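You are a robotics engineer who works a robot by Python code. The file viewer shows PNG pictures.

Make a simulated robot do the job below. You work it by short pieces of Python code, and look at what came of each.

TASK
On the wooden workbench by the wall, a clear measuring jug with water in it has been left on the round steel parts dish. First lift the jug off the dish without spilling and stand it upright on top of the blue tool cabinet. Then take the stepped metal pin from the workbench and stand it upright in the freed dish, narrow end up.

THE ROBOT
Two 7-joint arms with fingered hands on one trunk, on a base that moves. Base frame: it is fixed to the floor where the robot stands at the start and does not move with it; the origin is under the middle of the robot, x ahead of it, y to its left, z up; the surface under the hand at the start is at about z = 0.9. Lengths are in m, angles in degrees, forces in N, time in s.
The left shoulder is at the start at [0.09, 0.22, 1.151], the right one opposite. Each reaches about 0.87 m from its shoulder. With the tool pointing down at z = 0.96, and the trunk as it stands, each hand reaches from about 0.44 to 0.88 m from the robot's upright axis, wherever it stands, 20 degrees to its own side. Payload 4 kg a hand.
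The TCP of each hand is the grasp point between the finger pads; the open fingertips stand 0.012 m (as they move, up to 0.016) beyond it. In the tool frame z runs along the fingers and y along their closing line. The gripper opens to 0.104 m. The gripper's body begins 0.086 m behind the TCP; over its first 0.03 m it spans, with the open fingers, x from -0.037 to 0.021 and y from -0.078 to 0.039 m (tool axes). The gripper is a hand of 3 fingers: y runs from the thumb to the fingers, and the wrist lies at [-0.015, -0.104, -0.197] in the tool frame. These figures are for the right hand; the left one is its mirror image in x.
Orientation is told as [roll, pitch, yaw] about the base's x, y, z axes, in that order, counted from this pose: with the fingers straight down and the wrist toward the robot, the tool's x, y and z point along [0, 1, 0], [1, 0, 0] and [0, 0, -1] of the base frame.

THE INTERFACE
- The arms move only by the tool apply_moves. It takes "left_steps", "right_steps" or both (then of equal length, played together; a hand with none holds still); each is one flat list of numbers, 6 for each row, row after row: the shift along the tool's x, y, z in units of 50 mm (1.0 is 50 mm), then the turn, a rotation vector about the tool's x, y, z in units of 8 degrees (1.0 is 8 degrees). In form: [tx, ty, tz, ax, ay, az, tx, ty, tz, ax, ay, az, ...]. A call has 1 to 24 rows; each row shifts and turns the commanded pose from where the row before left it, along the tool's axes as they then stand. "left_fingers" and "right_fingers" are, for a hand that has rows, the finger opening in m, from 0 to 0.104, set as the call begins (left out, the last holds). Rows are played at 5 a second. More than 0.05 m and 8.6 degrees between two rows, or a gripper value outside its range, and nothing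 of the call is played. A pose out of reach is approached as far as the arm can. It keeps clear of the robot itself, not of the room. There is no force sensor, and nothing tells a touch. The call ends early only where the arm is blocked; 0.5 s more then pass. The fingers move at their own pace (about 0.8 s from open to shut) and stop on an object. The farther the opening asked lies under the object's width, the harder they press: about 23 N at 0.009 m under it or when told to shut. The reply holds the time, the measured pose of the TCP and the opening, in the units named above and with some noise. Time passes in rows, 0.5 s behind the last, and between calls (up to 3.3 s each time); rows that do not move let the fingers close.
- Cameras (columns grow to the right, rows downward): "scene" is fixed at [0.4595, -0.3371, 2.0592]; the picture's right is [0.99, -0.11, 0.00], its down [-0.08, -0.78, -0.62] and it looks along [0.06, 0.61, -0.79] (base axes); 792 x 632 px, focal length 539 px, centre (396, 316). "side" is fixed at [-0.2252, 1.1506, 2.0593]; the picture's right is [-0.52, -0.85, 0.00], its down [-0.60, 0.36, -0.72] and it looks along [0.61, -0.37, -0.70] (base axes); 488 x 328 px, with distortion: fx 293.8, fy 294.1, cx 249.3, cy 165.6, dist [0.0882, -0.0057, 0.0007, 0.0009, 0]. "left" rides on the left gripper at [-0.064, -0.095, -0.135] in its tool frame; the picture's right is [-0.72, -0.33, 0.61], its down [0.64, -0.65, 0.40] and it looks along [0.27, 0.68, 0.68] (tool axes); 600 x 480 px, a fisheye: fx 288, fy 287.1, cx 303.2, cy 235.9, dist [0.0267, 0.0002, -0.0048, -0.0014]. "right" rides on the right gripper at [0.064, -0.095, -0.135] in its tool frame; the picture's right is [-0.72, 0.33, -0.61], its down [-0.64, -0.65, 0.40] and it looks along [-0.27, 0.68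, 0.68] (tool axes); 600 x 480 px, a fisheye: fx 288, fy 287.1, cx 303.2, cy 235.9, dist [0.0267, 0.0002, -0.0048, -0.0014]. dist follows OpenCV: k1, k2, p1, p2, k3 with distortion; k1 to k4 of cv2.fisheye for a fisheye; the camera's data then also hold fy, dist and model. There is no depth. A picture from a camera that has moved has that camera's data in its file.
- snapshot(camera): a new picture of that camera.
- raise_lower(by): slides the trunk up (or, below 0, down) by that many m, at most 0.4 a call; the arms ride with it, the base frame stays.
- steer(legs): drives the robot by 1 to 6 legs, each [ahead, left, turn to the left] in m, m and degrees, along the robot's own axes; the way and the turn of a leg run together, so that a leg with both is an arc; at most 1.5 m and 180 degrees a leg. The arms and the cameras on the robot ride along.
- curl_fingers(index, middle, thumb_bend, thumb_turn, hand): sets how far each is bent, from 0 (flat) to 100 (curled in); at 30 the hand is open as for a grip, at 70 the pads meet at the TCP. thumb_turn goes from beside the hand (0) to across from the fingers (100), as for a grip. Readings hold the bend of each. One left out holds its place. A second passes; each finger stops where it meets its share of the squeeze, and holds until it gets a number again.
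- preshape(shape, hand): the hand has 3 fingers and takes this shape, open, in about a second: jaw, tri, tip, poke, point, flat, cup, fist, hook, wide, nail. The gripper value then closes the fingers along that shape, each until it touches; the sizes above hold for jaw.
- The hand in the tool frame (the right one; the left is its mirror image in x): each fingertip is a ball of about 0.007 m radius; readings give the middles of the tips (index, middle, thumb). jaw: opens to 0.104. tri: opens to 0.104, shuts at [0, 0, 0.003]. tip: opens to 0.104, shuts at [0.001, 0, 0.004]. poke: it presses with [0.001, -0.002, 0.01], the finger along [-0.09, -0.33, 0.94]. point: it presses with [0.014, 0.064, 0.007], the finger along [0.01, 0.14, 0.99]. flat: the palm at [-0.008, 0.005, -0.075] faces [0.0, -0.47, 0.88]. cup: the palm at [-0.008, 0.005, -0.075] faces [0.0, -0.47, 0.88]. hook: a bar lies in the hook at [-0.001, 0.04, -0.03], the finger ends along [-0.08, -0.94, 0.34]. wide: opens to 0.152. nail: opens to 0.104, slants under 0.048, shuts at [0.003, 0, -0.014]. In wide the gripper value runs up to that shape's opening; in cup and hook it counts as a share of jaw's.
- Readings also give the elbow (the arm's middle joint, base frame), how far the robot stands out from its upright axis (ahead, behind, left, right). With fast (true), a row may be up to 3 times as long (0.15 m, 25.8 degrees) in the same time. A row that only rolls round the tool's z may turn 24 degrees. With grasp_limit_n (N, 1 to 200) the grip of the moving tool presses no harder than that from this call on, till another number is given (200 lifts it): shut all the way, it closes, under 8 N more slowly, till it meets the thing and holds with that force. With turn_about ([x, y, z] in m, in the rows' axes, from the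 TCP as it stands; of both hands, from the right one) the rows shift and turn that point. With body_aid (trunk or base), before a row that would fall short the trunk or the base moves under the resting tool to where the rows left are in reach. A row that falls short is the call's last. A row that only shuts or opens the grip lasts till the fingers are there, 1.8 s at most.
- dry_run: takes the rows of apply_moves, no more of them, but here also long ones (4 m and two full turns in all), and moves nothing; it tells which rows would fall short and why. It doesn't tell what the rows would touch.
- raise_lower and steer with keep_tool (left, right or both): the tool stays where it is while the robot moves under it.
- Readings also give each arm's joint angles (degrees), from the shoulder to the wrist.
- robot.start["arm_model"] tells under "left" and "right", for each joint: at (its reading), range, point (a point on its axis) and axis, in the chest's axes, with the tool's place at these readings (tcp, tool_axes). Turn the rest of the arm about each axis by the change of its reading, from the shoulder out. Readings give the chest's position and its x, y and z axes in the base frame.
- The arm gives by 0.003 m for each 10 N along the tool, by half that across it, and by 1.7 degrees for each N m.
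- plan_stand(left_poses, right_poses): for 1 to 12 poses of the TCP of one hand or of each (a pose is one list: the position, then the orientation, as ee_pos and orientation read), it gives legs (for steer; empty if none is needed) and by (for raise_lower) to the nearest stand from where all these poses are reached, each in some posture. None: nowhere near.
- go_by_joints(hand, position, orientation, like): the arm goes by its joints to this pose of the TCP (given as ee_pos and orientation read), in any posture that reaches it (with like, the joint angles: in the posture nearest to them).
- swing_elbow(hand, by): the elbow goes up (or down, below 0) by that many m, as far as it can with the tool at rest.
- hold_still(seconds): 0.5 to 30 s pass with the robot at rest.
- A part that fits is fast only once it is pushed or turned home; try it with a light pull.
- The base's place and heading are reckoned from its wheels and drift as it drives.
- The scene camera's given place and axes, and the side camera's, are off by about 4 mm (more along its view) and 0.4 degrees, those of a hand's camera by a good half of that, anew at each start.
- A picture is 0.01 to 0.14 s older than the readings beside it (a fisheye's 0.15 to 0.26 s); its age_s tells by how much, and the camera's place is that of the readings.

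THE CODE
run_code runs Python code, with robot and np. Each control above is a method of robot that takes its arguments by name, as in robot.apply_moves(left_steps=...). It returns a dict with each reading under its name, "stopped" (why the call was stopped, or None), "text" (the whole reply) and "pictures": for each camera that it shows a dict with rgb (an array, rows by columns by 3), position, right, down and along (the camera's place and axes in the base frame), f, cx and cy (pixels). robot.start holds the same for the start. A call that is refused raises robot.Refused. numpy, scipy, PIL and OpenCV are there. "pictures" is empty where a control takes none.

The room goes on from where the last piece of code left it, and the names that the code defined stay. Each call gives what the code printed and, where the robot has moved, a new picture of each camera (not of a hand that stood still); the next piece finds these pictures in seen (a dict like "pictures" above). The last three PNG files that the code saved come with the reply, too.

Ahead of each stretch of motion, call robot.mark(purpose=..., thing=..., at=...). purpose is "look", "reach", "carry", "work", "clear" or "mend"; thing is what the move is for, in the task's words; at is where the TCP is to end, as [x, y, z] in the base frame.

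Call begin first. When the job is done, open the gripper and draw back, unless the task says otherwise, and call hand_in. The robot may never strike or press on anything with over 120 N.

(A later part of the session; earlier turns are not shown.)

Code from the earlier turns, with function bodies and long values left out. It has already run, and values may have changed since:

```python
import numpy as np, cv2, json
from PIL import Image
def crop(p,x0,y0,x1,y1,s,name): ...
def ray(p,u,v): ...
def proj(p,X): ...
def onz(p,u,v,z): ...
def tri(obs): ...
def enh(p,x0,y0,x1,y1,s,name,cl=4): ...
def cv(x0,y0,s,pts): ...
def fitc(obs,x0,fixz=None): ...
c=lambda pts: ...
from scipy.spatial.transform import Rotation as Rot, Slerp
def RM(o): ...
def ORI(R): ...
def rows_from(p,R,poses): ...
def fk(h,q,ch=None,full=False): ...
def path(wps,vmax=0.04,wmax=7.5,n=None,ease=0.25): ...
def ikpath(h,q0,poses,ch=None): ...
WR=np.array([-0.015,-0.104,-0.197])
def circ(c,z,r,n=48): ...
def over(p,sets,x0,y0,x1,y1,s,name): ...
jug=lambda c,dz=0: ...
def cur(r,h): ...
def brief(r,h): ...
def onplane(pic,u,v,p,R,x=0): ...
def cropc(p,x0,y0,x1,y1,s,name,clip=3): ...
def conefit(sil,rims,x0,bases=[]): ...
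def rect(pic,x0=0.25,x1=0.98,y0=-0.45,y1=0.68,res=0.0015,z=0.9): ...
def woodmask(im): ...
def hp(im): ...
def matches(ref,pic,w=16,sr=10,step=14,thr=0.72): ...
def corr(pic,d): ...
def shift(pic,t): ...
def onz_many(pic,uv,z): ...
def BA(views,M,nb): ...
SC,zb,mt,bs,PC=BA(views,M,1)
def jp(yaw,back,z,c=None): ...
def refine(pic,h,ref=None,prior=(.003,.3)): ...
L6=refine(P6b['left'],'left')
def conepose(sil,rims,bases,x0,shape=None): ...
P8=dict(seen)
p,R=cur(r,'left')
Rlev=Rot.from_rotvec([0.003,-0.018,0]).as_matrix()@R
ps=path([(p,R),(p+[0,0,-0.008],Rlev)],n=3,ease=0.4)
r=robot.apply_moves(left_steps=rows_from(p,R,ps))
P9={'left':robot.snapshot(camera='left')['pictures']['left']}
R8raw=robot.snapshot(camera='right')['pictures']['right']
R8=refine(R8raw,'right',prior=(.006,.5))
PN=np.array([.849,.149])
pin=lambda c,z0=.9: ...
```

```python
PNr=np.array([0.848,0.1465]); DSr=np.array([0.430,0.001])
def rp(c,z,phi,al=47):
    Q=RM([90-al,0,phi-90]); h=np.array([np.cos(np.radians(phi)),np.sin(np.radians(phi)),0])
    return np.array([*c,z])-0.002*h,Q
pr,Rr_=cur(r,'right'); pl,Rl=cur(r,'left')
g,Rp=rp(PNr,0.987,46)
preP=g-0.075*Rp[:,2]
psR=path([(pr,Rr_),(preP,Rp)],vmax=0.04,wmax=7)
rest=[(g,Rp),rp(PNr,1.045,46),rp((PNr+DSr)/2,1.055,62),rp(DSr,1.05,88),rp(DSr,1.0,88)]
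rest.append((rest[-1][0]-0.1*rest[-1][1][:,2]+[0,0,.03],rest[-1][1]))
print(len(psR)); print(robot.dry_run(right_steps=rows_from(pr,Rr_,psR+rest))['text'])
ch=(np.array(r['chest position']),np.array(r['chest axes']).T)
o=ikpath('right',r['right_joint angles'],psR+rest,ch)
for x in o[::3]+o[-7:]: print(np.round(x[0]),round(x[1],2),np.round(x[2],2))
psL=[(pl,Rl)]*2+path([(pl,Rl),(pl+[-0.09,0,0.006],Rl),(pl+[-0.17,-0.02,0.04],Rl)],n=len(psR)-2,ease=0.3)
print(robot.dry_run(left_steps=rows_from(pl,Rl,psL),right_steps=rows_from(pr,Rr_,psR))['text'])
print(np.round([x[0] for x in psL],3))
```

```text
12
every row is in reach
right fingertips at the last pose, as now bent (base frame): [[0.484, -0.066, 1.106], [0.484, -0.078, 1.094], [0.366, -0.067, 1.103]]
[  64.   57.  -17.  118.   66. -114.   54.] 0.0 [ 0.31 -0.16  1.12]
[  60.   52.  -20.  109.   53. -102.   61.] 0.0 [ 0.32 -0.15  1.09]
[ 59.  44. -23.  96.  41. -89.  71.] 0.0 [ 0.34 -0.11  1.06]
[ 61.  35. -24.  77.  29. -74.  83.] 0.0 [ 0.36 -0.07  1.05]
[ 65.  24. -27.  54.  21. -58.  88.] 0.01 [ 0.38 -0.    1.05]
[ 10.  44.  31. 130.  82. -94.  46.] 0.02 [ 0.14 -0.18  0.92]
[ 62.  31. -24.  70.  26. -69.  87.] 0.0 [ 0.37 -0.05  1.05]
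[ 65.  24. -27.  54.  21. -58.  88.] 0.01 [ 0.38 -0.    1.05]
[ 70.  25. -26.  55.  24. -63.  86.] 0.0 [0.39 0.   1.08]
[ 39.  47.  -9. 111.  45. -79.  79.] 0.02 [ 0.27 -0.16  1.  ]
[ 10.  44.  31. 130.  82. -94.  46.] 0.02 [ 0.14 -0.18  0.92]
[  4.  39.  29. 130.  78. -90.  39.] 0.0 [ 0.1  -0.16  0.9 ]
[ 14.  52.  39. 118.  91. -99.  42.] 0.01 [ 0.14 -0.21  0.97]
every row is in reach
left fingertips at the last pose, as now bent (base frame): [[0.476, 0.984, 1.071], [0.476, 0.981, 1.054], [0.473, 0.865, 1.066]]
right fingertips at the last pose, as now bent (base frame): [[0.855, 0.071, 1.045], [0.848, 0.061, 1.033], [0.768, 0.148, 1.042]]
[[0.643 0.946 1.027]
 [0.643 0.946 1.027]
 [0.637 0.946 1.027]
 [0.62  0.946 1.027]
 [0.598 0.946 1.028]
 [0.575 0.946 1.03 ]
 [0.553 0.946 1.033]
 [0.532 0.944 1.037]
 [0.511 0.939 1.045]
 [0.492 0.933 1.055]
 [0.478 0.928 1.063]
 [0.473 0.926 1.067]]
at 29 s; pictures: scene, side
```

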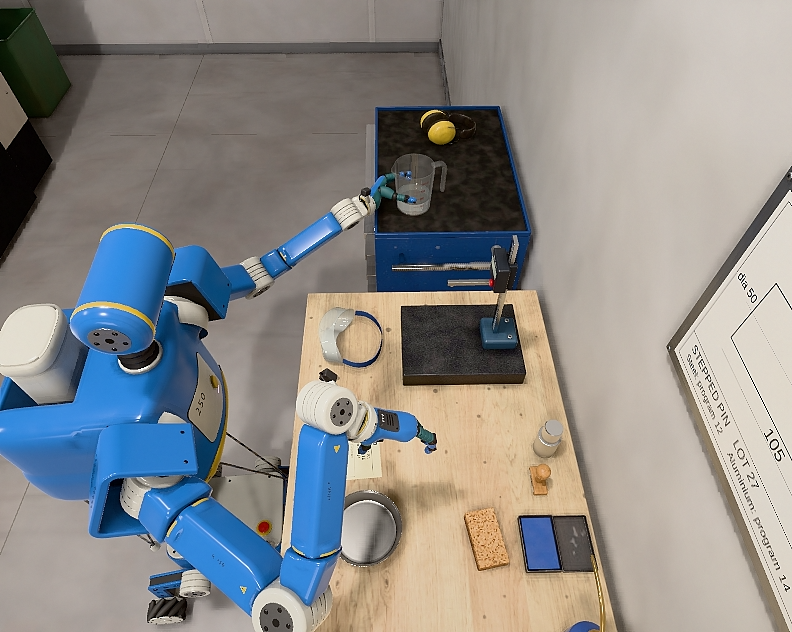

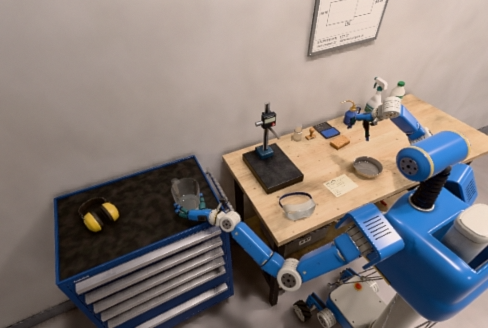

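```python
psR=[(pr,Rr_)]+path([(pr,Rr_),(preP,Rp)],n=13)
psL=[(pl,Rl)]*3+path([(pl,Rl),(pl+[-0.09,0,0.006],Rl),(pl+[-0.17,-0.02,0.04],Rl)],n=len(psR)-3,ease=0.3)
rl,rr_=rows_from(pl,Rl,psL),rows_from(pr,Rr_,psR)
k=6*5
robot.mark(purpose='clear',thing='measuring jug',at=[float(x) for x in psL[-1][0]])
r=robot.apply_moves(left_steps=[0.]*6,left_fingers=0.152); brief(r,'left')
psR=path([(pr,Rr_),(preP,Rp)],n=13)
psL=path([(pl,Rl),(pl+[-0.09,0,0.006],Rl),(pl+[-0.17,-0.02,0.04],Rl)],n=len(psR),ease=0.3)
if r['left_grip_width']>0.14:
    robot.mark(purpose='reach',thing='stepped metal pin',at=[float(x) for x in g])
    r=robot.apply_moves(left_steps=rows_from(pl,Rl,psL),right_steps=rows_from(pr,Rr_,psR),right_fingers=0.078); brief(r,'left'); brief(r,'right')
print(preP)
```

```text
None 30.9 {'ee_pos': [0.6424, 0.9462, 1.0252], 'orientation': [-84.5, -1.1, 89.9], 'grip_width': 0.152, 'bend': [14.0, 16.0, 0.0, 100.0], 'fingertips': [[-0.0062, 0.0826, -0.0152], [0.0108, 0.0827, -0.0122], [-0.0001, -0.0839, -0.0147]], 'joint angles': [14.4, 43.1, 24.0, 82.9, -0.1, -31.9, 117.0], 'elbow': [0.1619, 0.7214, 0.9223]} [-0.009, 0.2743, -0.5] [-0.0078, 0.2764, 1.134]
None 34.7 {'ee_pos': [0.473, 0.9254, 1.0654], 'orientation': [-84.5, -1.1, 89.9], 'grip_width': 0.152, 'bend': [14.0, 16.0, 0.0, 100.0], 'fingertips': [[-0.0062, 0.0826, -0.0152], [0.0108, 0.0827, -0.0122], [-0.0001, -0.0839, -0.0147]], 'joint angles': [-15.9, 43.7, 40.6, 115.2, 14.2, -41.4, 118.2], 'elbow': [-0.0005, 0.732, 0.9205]} [-0.009, 0.2743, -0.5] [-0.008, 0.2768, 1.1338]
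None 34.7 {'ee_pos': [0.808, 0.107, 1.0434], 'orientation': [43.0, -0.2, -44.1], 'grip_width': 0.0803, 'bend': [40.0, 40.0, 39.0, 99.0], 'fingertips': [[0.0055, 0.0454, 0.0037], [-0.0118, 0.0466, 0.0037], [-0.0005, -0.0475, 0.0035]], 'joint angles': [63.7, 36.0, -30.2, 71.6, 30.2, -67.8, 91.0], 'elbow': [0.3619, -0.0674, 1.0621]} [-0.009, 0.2743, -0.5] [-0.008, 0.2768, 1.1338]
[0.81107899 0.10826718 1.04185153]
at 35 s; pictures: scene, right, left, side
```

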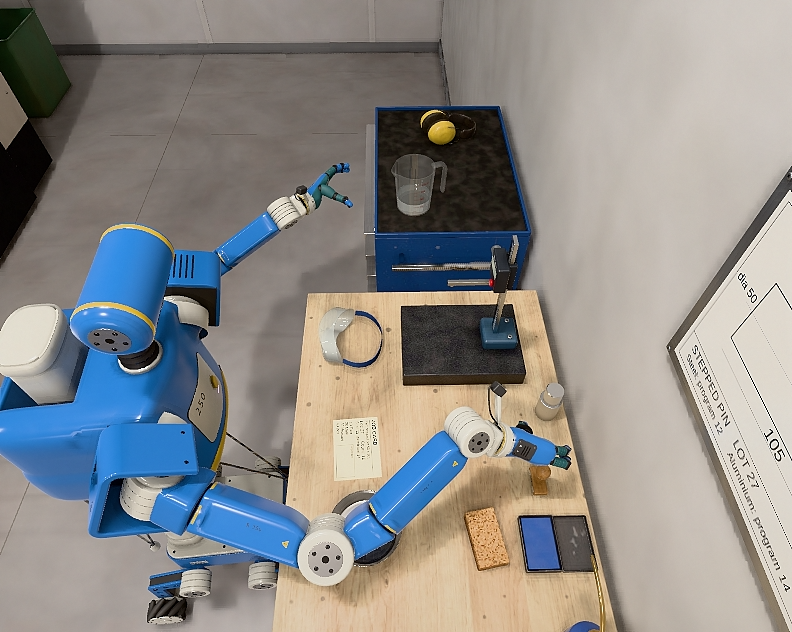

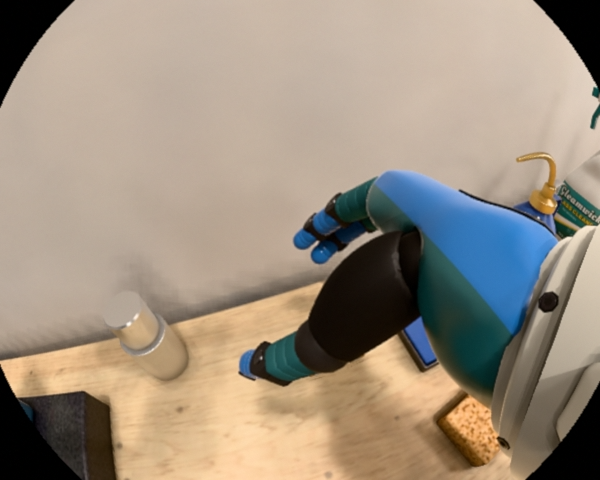

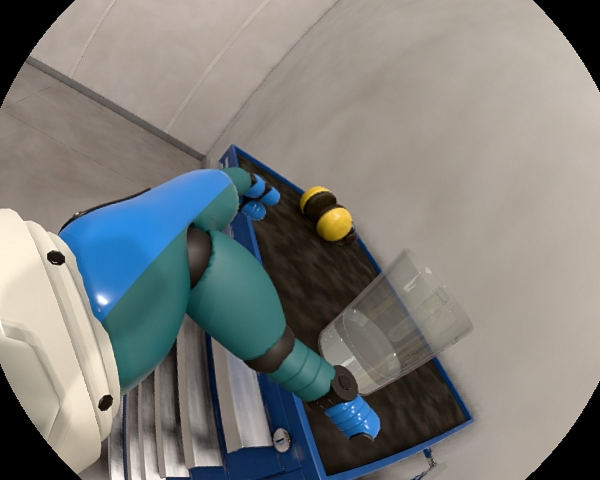

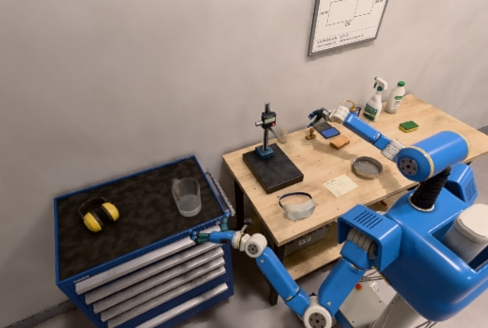

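```python
P10=dict(seen)
P10['scene']=robot.snapshot(camera='scene')['pictures']['scene']; P10['right']=robot.snapshot(camera='right')['pictures']['right']
SC10=dict(SC); SC10['rgb']=P10['scene']['rgb']
R10=refine(P10['right'],'right',prior=(.004,.3))
crop(SC10,480,360,600,510,7,'a.png'); crop(R10,85,275,215,395,8,'b.png')
print(np.abs(P10['scene']['rgb'][370:430,525:575].astype(int)-seen['scene']['rgb'][370:430,525:575]).mean())
```

```text
few matches 7
0.7858888888888889
at 35 s; pictures: a.png, b.png
```

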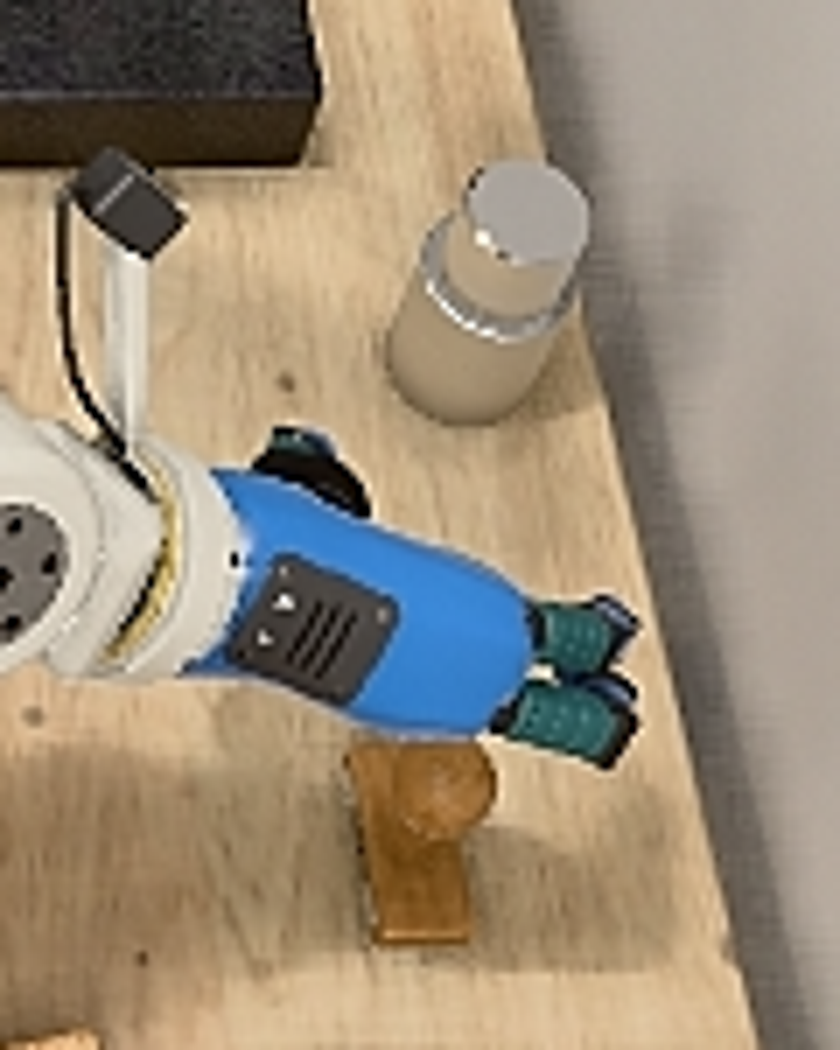

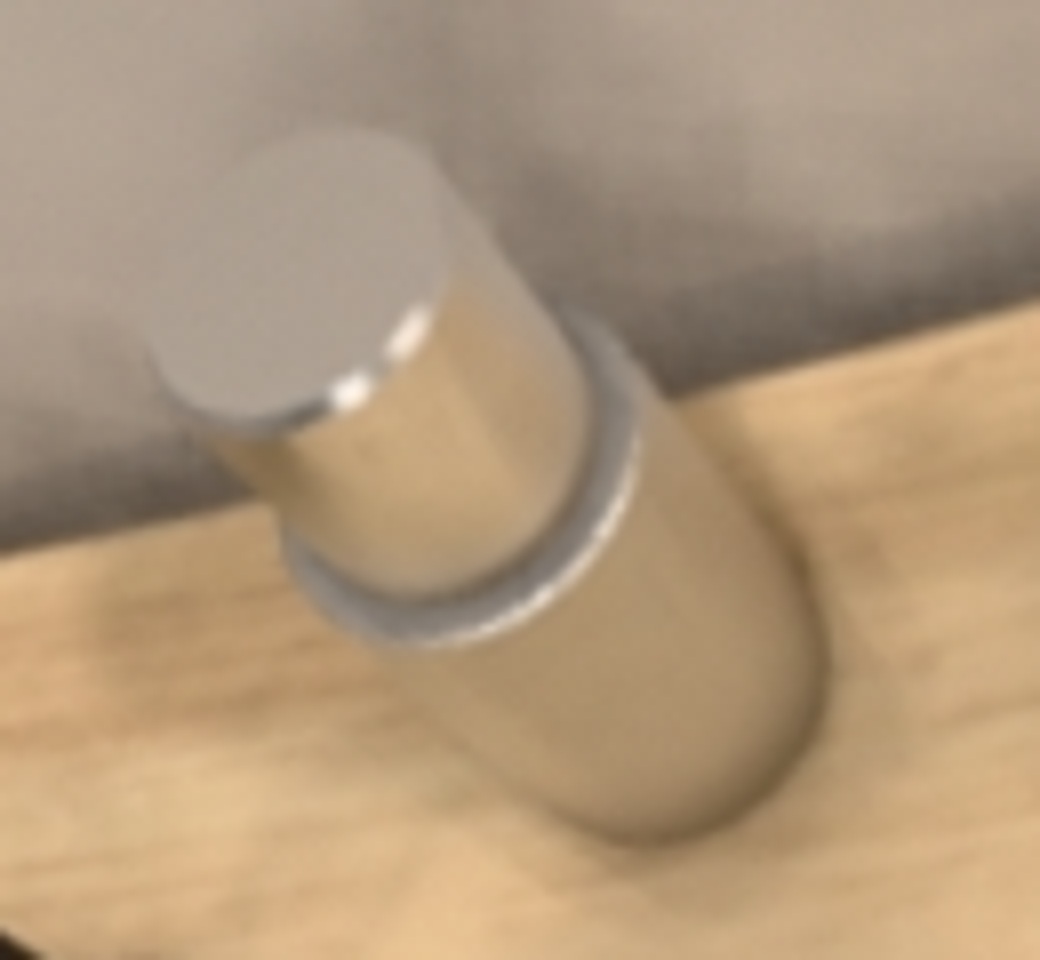

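```python
R10=corr(P10['right'],mt['right'])
print('scene top',onz(SC,*cv(480,360,7,[(527,212)])[0],1.004))
print('hand top',onz(R10,*cv(85,275,8,[(297,277)])[0],1.004))
print('tri',tri([(SC,*cv(480,360,7,[(527,212)])[0]),(R10,*cv(85,275,8,[(297,277)])[0])]))
print('base',fitc([(R10,cv(85,275,8,[(830,660),(790,780),(660,848),(560,822),(800,560)]))],[.87,.23,.9,.025],fixz=.9))
print('step',fitc([(R10,cv(85,275,8,[(640,440),(590,560),(430,648),(300,585),(610,330)]))],[.87,.23,.965,.025],fixz=.965))
PN=onz(SC,*cv(480,360,7,[(527,212)])[0],1.004)[:2]
pin=lambda c,z0=.9:[circ(c,z0,.025,24),circ(c,z0+.065,.025,24),circ(c,z0+.065,.019,24),circ(c,z0+.104,.019,24)]
PNr=PN-[0.001,0.003]
over(R10,pin(PNr),85,275,215,395,8,'a.png')
pr,Rr_=cur(r,'right')
sh=np.array([0.076,0.054,1.147])
for al in (47,42,38):
    for phi in (46,50,54):
        g,Rp=rp(PNr,0.987,phi,al); print(al,phi,round(np.linalg.norm(g+Rp@WR-sh),3))
```

```text
scene top [0.87808099 0.23756962 1.004     ]
hand top [0.87654338 0.23522659 1.004     ]
tri (array([0.87860664, 0.2373554 , 1.00224975]), [0.001, 0.001])
base (array([0.8788, 0.2363, 0.9   , 0.026 ]), np.float64(0.0003))
step (array([0.8769, 0.2354, 0.965 , 0.0249]), np.float64(0.0001))
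47 46 0.642
47 50 0.642
47 54 0.643
42 46 0.633
42 50 0.633
42 54 0.635
38 46 0.627
38 50 0.628
38 54 0.63
at 35 s; pictures: a.png
```

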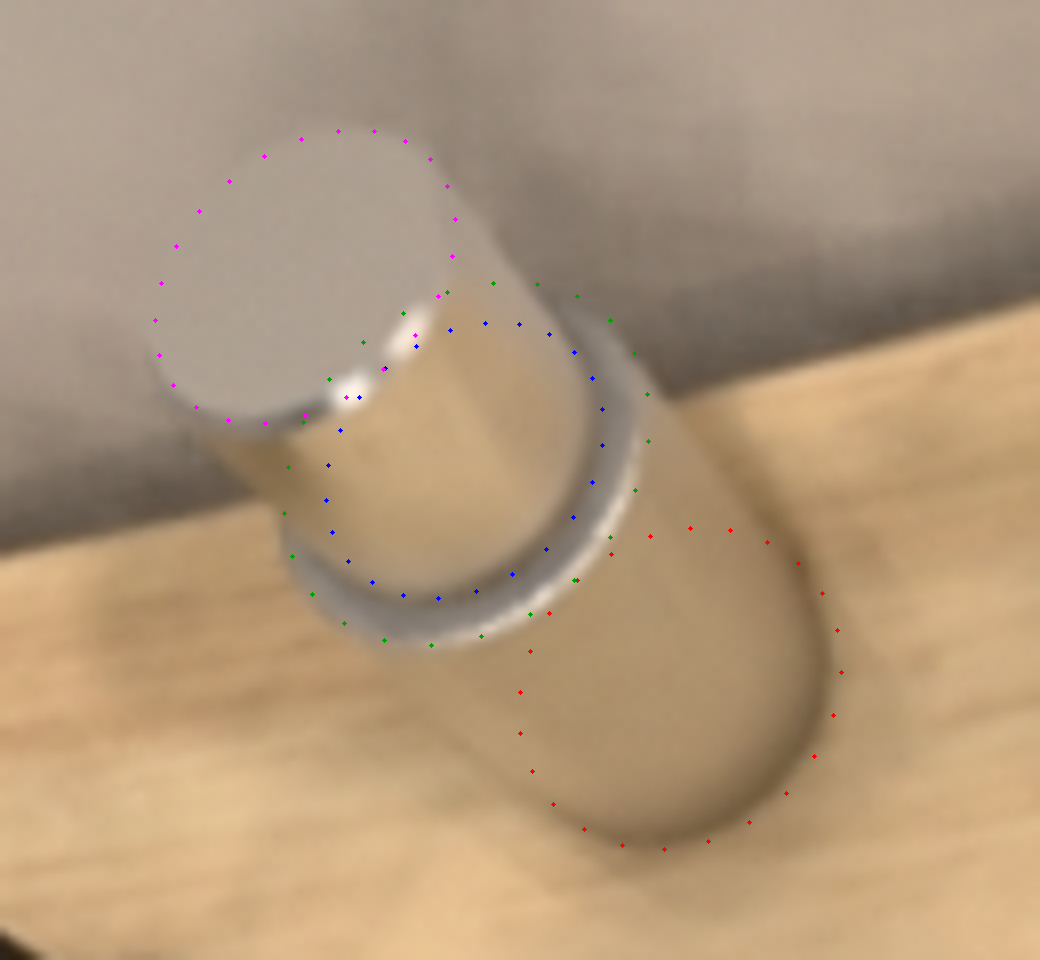

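```python
print('poster corner',tri([(SC,668,349),(L6,537,127)]))
PNr=np.array([0.8772,0.2354])
def rp(c,z,phi,al=33):
    Q=RM([90-al,0,phi-90]); h=np.array([np.cos(np.radians(phi)),np.sin(np.radians(phi)),0])
    return np.array([*c,z])-0.003*h,Q
g,Rp=rp(PNr,0.987,48)
ps=path([(pr,Rr_),(g-0.055*Rp[:,2],Rp),(g,Rp)],vmax=0.025,ease=0.35)
tp=np.array([[0,-.042,.004],[0,.042,.004]])
for p_,Q in ps:
    T=p_+tp@Q.T; print(np.round(p_,3),np.round(np.hypot(*(T[:,:2]-PNr).T),3),np.round(T[:,2],3))
rw=rows_from(pr,Rr_,ps)
d=robot.dry_run(right_steps=rw+rows_from(g,Rp,[(g+[0,0,.04],Rp)])); print(d['text'])
if 'every row is in reach' in d['text']:
    robot.mark(purpose='reach',thing='stepped metal pin',at=[float(x) for x in g])
    r=robot.apply_moves(right_steps=rw,right_fingers=0.07); brief(r,'right'); print(g)
```

```text
poster corner (array([0.92015311, 0.08609179, 1.38014879]), [0.0003, 0.0003])
[0.809 0.112 1.043] [0.133 0.155] [1.04 1.04]
[0.812 0.126 1.041] [0.122 0.14 ] [1.039 1.039]
[0.818 0.144 1.038] [0.106 0.121] [1.035 1.035]
[0.826 0.163 1.032] [0.09 0.1 ] [1.03 1.03]
[0.834 0.181 1.025] [0.076 0.081] [1.023 1.023]
[0.843 0.197 1.018] [0.063 0.064] [1.016 1.016]
[0.853 0.212 1.009] [0.053 0.05 ] [1.007 1.007]
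[0.864 0.223 0.998] [0.046 0.043] [0.996 0.996]
[0.872 0.231 0.99 ] [0.043 0.042] [0.988 0.988]
[0.875 0.233 0.987] [0.042 0.042] [0.985 0.985]
every row is in reach
right fingertips at the last pose, as now bent (base frame): [[0.915, 0.207, 1.03], [0.908, 0.2, 1.015], [0.843, 0.266, 1.025]]
None 36.9 {'ee_pos': [0.8763, 0.2322, 0.9864], 'orientation': [56.7, 0.3, -41.8], 'grip_width': 0.0727, 'bend': [43.0, 43.0, 42.0, 99.0], 'fingertips': [[0.0068, 0.0417, 0.0039], [-0.0112, 0.0423, 0.0039], [-0.0001, -0.0427, 0.004]], 'joint angles': [69.3, 16.0, -32.2, 42.6, 18.1, -40.0, 100.7], 'elbow': [0.3857, 0.0491, 1.0557]} [-0.009, 0.2743, -0.5] [-0.009, 0.2782, 1.1332]
[0.87519261 0.23317057 0.987     ]
at 37 s; pictures: scene, right, side
```

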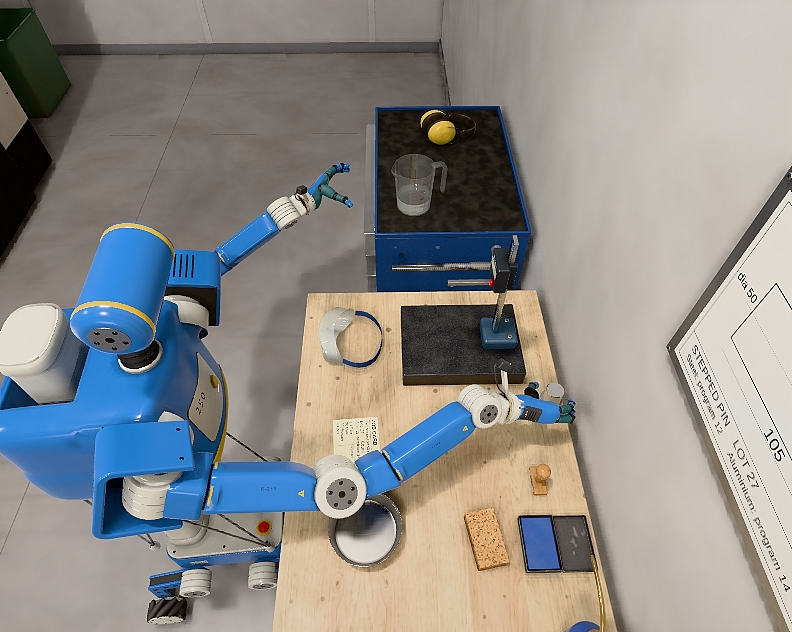

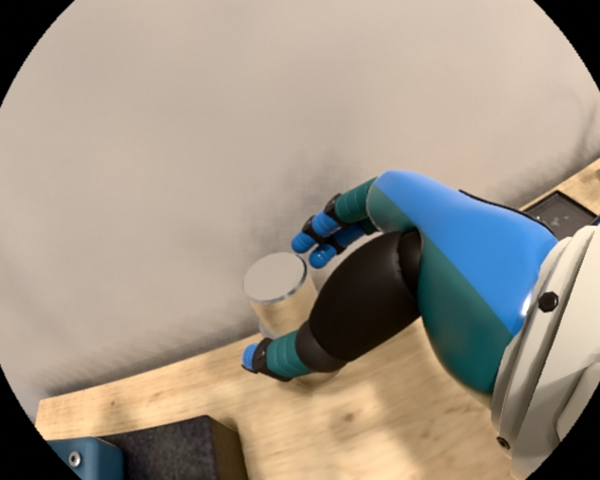

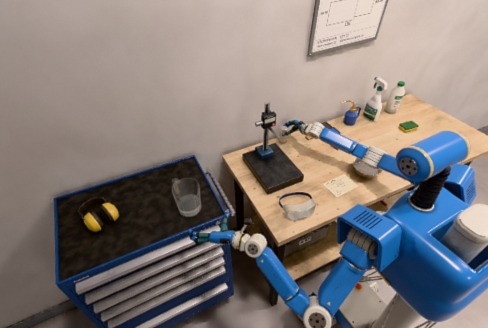

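```python
P11=dict(seen); R11=corr(P11['right'],mt['right'])
p,R=cur(r,'right'); tipsW=p+np.array(r['right_fingertips'])@R.T
over(R11,pin(PNr)+[tipsW],220,215,370,395,6,'a.png')
```

```text
at 37 s; pictures: a.png
```

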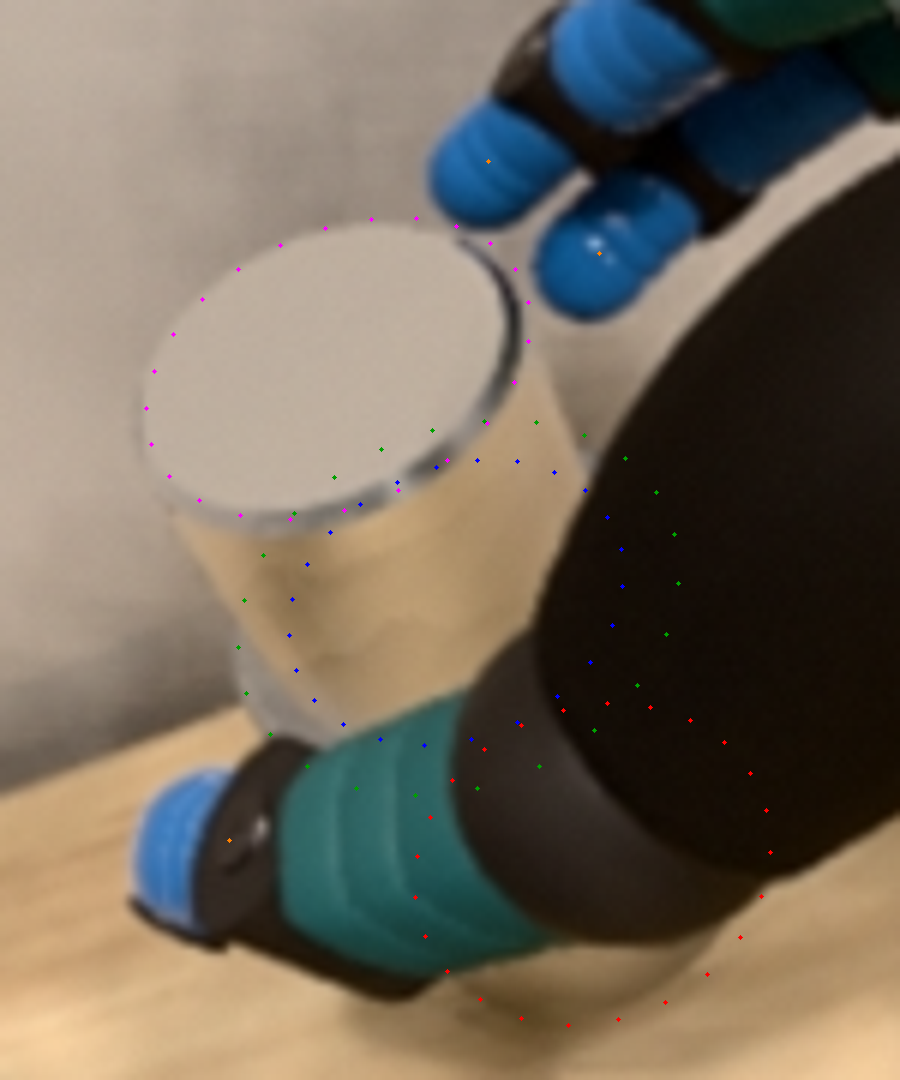

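```python
r=robot.apply_moves(right_steps=[0.]*6,right_fingers=0.0); brief(r,'right'); rG=r
PG=robot.snapshot(camera='right')['pictures']['right']
p,R=cur(r,'right')
if 0.025<r['right_grip_width']<0.05:
    robot.mark(purpose='carry',thing='stepped metal pin',at=[0.43,0.0,1.0])
    ps=path([(p,R),(p+[-0.004,-0.001,0.022],R)],n=4,ease=0.4)
    r=robot.apply_moves(right_steps=rows_from(p,R,ps)); brief(r,'right')
    PH=robot.snapshot(camera='right')['pictures']['right']
    Image.fromarray(np.hstack([cv2.resize(x['rgb'][215:400,220:370],None,fx=5,fy=5,interpolation=cv2.INTER_CUBIC) for x in (PG,PH)])).save('a.png')
```

```text
None 39.6 {'ee_pos': [0.8762, 0.2321, 0.9867], 'orientation': [56.7, 0.3, -41.8], 'grip_width': 0.0333, 'bend': [57.0, 58.0, 57.0, 100.0], 'fingertips': [[0.0064, 0.0238, 0.0031], [-0.0112, 0.0245, 0.0029], [0.0, -0.0225, 0.0032]], 'joint angles': [69.3, 16.0, -32.2, 42.8, 18.0, -40.2, 100.8], 'elbow': [0.3857, 0.0491, 1.0557]} [-0.009, 0.2743, -0.5] [-0.0098, 0.2772, 1.1335]
None 41.5 {'ee_pos': [0.8712, 0.231, 1.0085], 'orientation': [56.6, 0.3, -41.8], 'grip_width': 0.0317, 'bend': [57.0, 58.0, 57.0, 100.0], 'fingertips': [[0.0064, 0.0238, 0.0031], [-0.0104, 0.023, 0.003], [0.0, -0.0225, 0.0032]], 'joint angles': [69.2, 17.5, -31.4, 47.5, 18.5, -44.2, 100.5], 'elbow': [0.3854, 0.0384, 1.055]} [-0.009, 0.2743, -0.5] [-0.0082, 0.2772, 1.1341]
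at 41 s; pictures: scene, right, side, a.png
```

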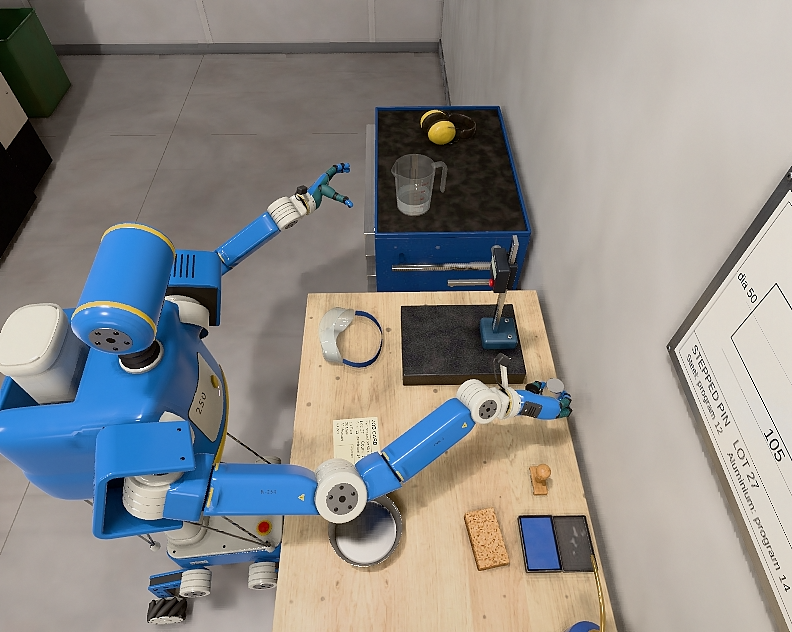

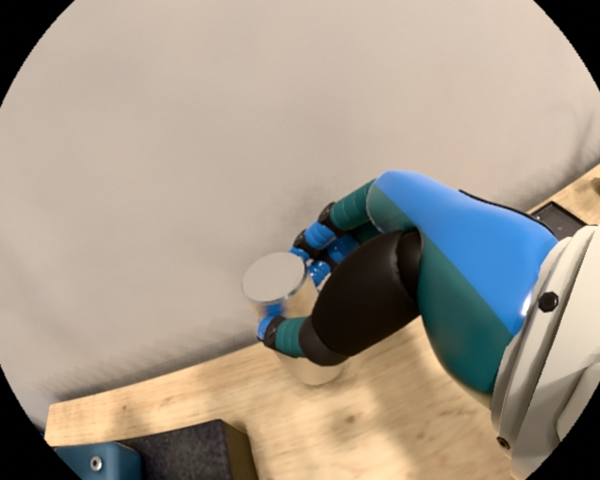

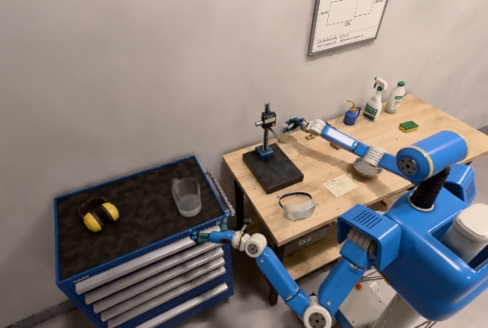

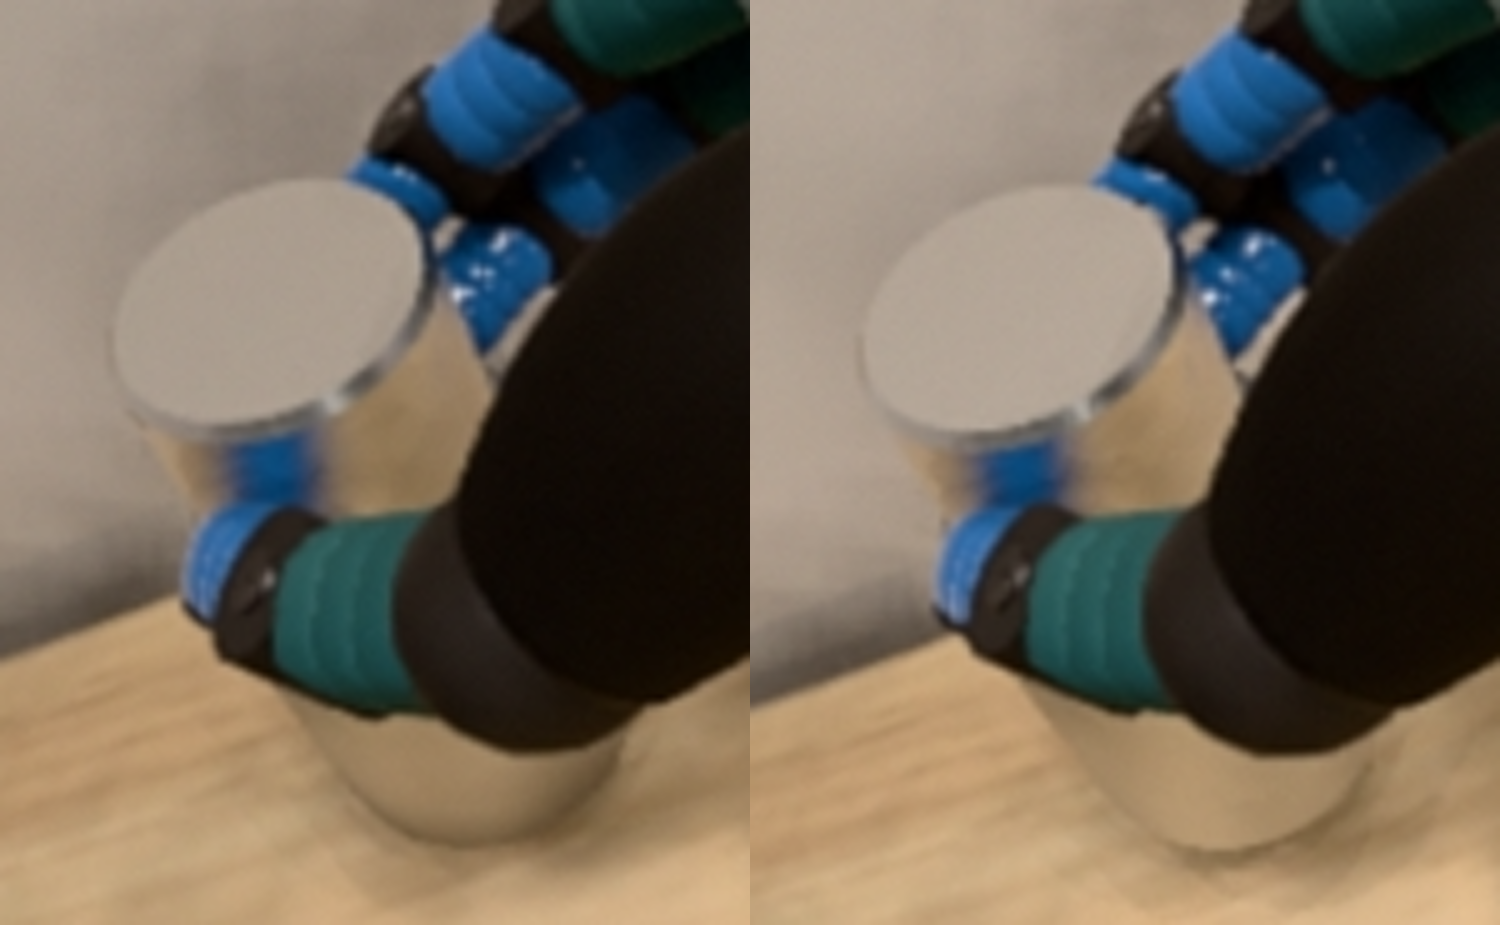

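```python
p,R=cur(r,'right'); ch=(np.array(r['chest position']),np.array(r['chest axes']).T)
def benchd(X):
    dx=(0.266+0.085*X[1])-X[0]; dz=X[2]-0.9
    return np.hypot(max(dx,0),max(dz,0))
for zc,phiE in ((1.06,90),(1.09,90),(1.09,100),(1.09,80)):
    wps=[(p,R),rp([0.83,0.21],1.05,49,33.3),rp([0.65,0.10],zc,48+(phiE-48)*0.45,33.3),rp([0.47,0.015],zc-0.015,phiE-5,33.3),rp(DSr,1.03,phiE,33.3),rp(DSr,1.01,phiE,33.3)]
    ps=path(wps,vmax=0.036)
    o=ikpath('right',r['right_joint angles'],ps,ch)
    print(zc,phiE,len(ps),'elbow gap',np.round([benchd(x[2]) for x in o],2),np.round(o[-1][0]),np.round(o[-1][2],2),'err',round(max(x[1] for x in o),2))
```

```text
1.06 90 20 elbow gap [0.16 0.15 0.15 0.14 0.13 0.12 0.11 0.11 0.11 0.11 0.11 0.12 0.13 0.15
 0.16 0.18 0.2  0.21 0.21 0.21] [ -9.  54.  25. 124. 100. -65.  36.] [ 0.04 -0.22  0.96] err 0.01
1.09 90 21 elbow gap [0.16 0.15 0.15 0.14 0.13 0.13 0.12 0.12 0.12 0.12 0.11 0.12 0.12 0.13
 0.14 0.16 0.17 0.18 0.19 0.2  0.2 ] [ -6.  50.  27. 124.  97. -69.  36.] [ 0.05 -0.2   0.94] err 0.0
1.09 100 21 elbow gap [0.16 0.15 0.15 0.14 0.13 0.13 0.12 0.12 0.12 0.12 0.12 0.12 0.12 0.12
 0.13 0.14 0.15 0.16 0.17 0.17 0.17] [ -1.  51.  23. 117. 104. -76.  27.] [ 0.08 -0.21  0.94] err 0.0
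1.09 80 21 elbow gap [0.16 0.15 0.15 0.14 0.13 0.12 0.12 0.12 0.11 0.11 0.11 0.11 0.12 0.14
 0.15 0.17 0.18 0.21 0.22 0.22 0.22] [-11.  49.  28. 131.  87. -64.  47.] [ 0.03 -0.2   0.94] err 0.01
at 41 s; pictures: none, as the robot has not moved
```

```python
wps=[(p,R),rp([0.83,0.21],1.048,49,33.3),rp([0.65,0.10],1.065,67,33.3),rp([0.47,0.015],1.052,85,33.3),rp(DSr+[0.003,0.001],1.032,90,33.3),rp(DSr,1.011,90,33.3)]
ps=path(wps,vmax=0.034,ease=0.27)
print(len(ps)); print(np.round([[*x[0],np.hypot(*(x[0][:2]-DSr))] for x in ps[-8:]],3))
rw=rows_from(p,R,ps)
d=robot.dry_run(right_steps=rw); print(d['text'])
if 'every row is in reach' in d['text']:
    robot.mark(purpose='carry',thing='stepped metal pin',at=[float(DSr[0]),float(DSr[1]),1.0])
    r=robot.apply_moves(right_steps=rw); brief(r,'right')
```

```text
22
[[ 5.430e-01  4.400e-02  1.061e+00  1.210e-01]
 [ 5.150e-01  3.100e-02  1.058e+00  9.100e-02]
 [ 4.890e-01  2.000e-02  1.055e+00  6.100e-02]
 [ 4.640e-01  1.000e-02  1.051e+00  3.500e-02]
 [ 4.400e-01  1.000e-03  1.040e+00  1.000e-02]
 [ 4.320e-01 -1.000e-03  1.028e+00  3.000e-03]
 [ 4.300e-01 -2.000e-03  1.016e+00  3.000e-03]
 [ 4.300e-01 -2.000e-03  1.011e+00  3.000e-03]]
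every row is in reach
right fingertips at the last pose, as now bent (base frame): [[0.454, 0.007, 1.011], [0.453, -0.003, 0.997], [0.406, 0.003, 1.006]]
None 46.9 {'ee_pos': [0.4293, 0.0005, 1.0082], 'orientation': [56.7, -0.5, -0.3], 'grip_width': 0.0312, 'bend': [57.0, 58.0, 56.0, 100.0], 'fingertips': [[0.0064, 0.0238, 0.0031], [-0.0104, 0.0231, 0.0043], [0.0006, -0.0244, 0.0018]], 'joint angles': [-12.2, 59.4, 24.0, 124.7, 102.6, -58.2, 34.8], 'elbow': [0.0291, -0.2346, 0.9816]} [-0.009, 0.2743, -0.5] [-0.0097, 0.2757, 1.1334]
at 47 s; pictures: scene, right, side
```

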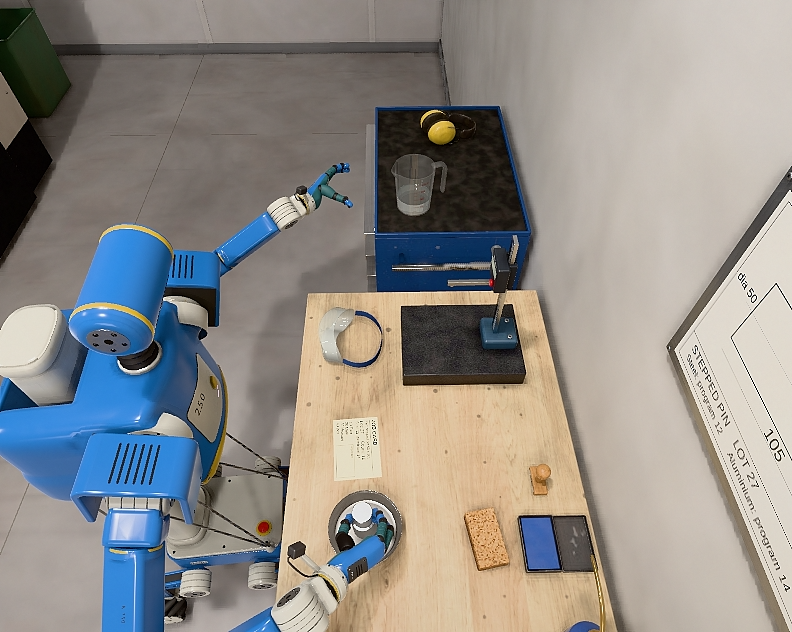

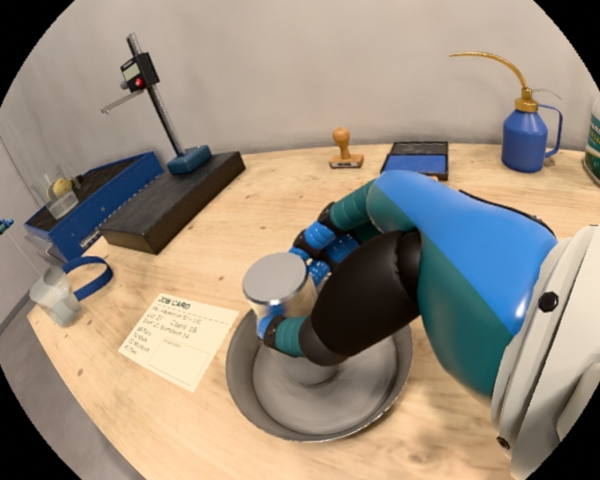

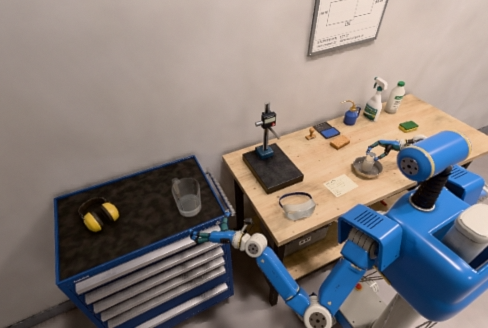

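```python
P12=dict(seen); R12=refine(P12['right'],'right',prior=(.004,.3)); R12n=corr(P12['right'],mt['right'])
p,R=cur(r,'right'); DS=np.array([.431,.0038])
cropc(R12,215,245,425,450,5,'a.png',2)
over(R12,[circ(DS,.941,.0752),circ(DS,.9123,.0636)]+pin(np.array([.431,.0045]),0.9205),215,245,425,450,5,'b.png')
```

```text
refine 191 rms 0.21 dpos [ 0.0013  0.0017 -0.0009] drot [-0.04 -0.03 -0.03]
at 47 s; pictures: a.png, b.png
```

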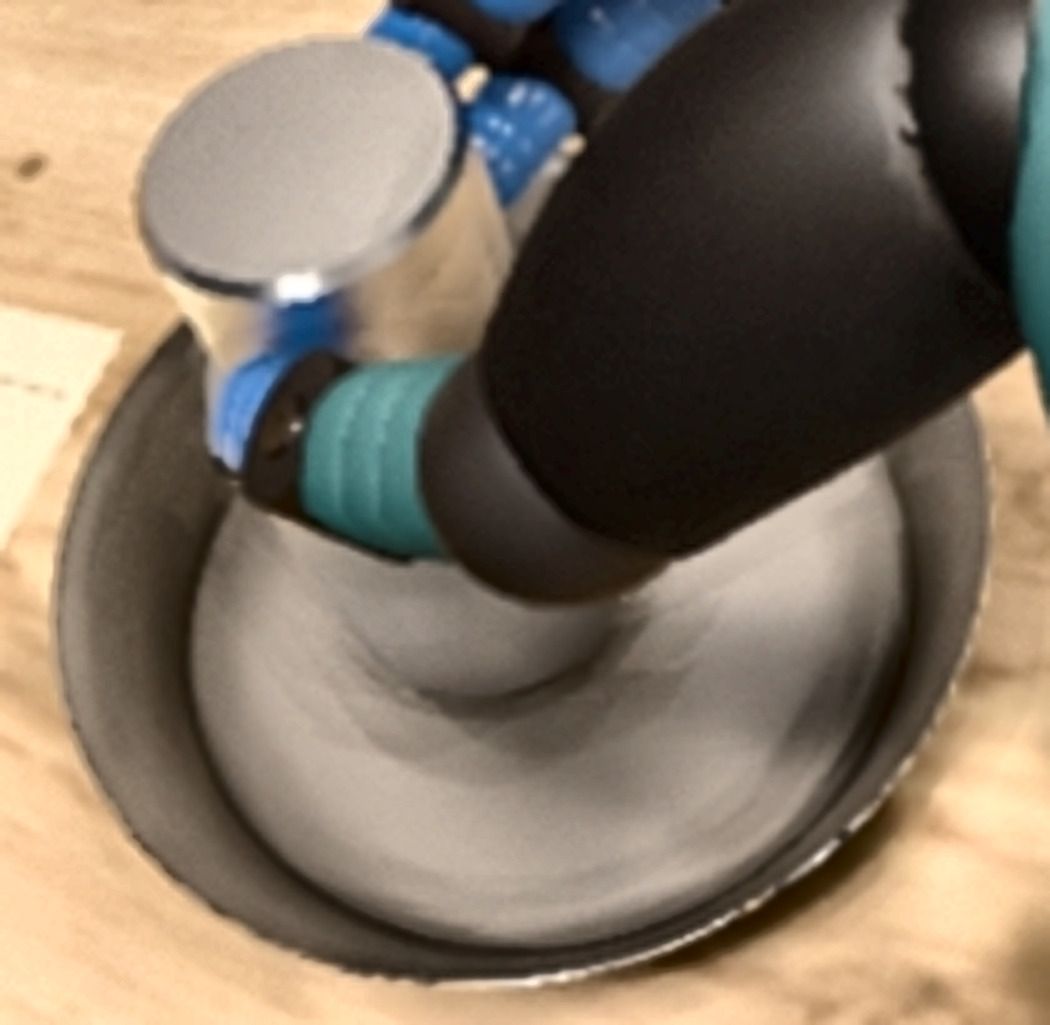

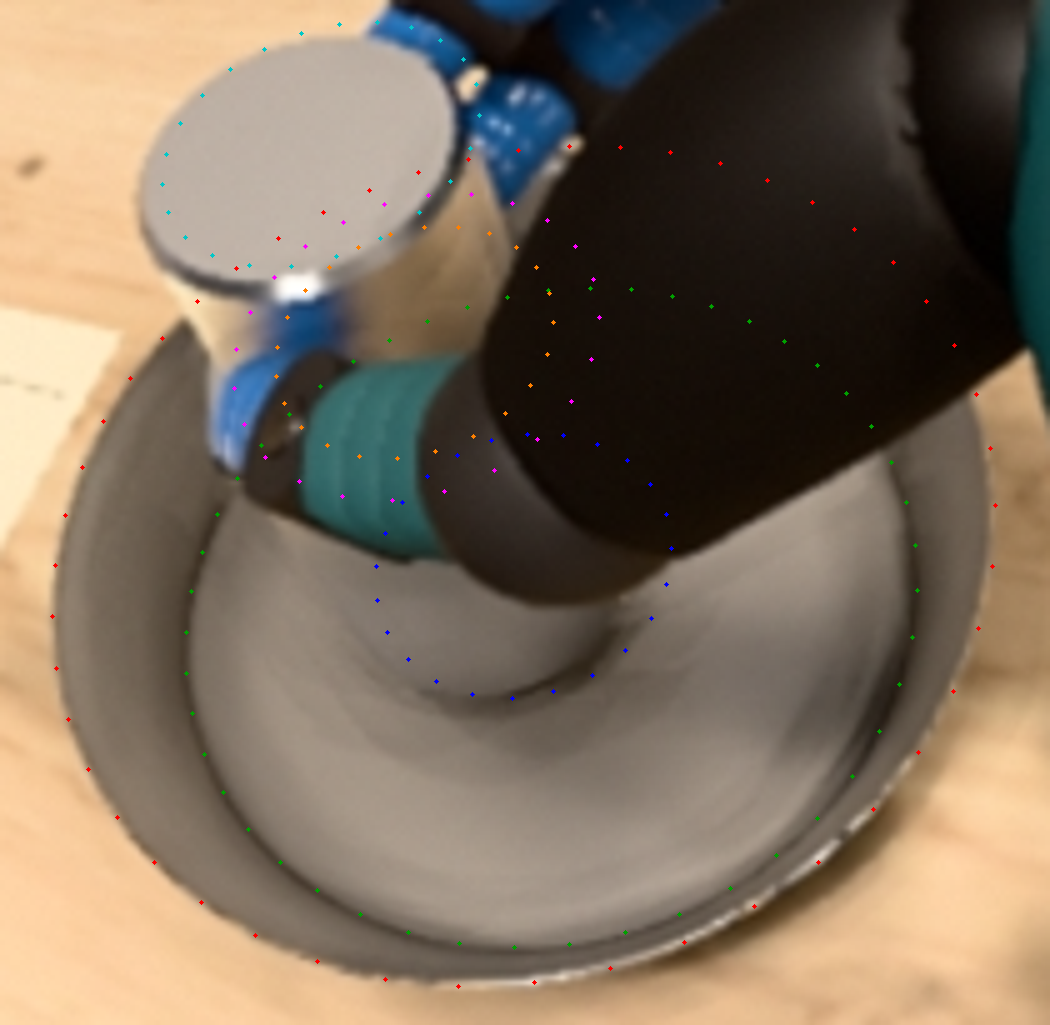

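```python
ps=path([(p,R),(p+[0,0,-0.0095],R)],n=4,ease=0.4)
robot.mark(purpose='carry',thing='stepped metal pin',at=[float(x) for x in ps[-1][0]])
r=robot.apply_moves(right_steps=rows_from(p,R,ps)); brief(r,'right')
P13=robot.snapshot(camera='right')['pictures']['right']
Image.fromarray(np.hstack([cv2.resize(x['rgb'][235:420,230:380],None,fx=5,fy=5,interpolation=cv2.INTER_CUBIC) for x in (P12['right'],P13)])).save('a.png')
R13=refine(P13,'right',prior=(.004,.3)); print(R13['position']-R12['position'])
```

```text
None 48.0 {'ee_pos': [0.4308, 0.0021, 1.0017], 'orientation': [56.7, -0.7, -0.2], 'grip_width': 0.0312, 'bend': [57.0, 58.0, 56.0, 100.0], 'fingertips': [[0.0064, 0.0238, 0.0031], [-0.0104, 0.0231, 0.0043], [0.0017, -0.0242, 0.0016]], 'joint angles': [-12.3, 58.6, 23.1, 124.3, 102.1, -57.7, 33.7], 'elbow': [0.0302, -0.2277, 0.9784]} [-0.009, 0.2744, -0.5] [-0.011, 0.2761, 1.1343]
refine 193 rms 0.18 dpos [ 0.0007  0.0021 -0.0004] drot [ 0.03 -0.09 -0.05]
[ 0.00013507  0.00089717 -0.00762742]
at 48 s; pictures: scene, right, side, a.png
```

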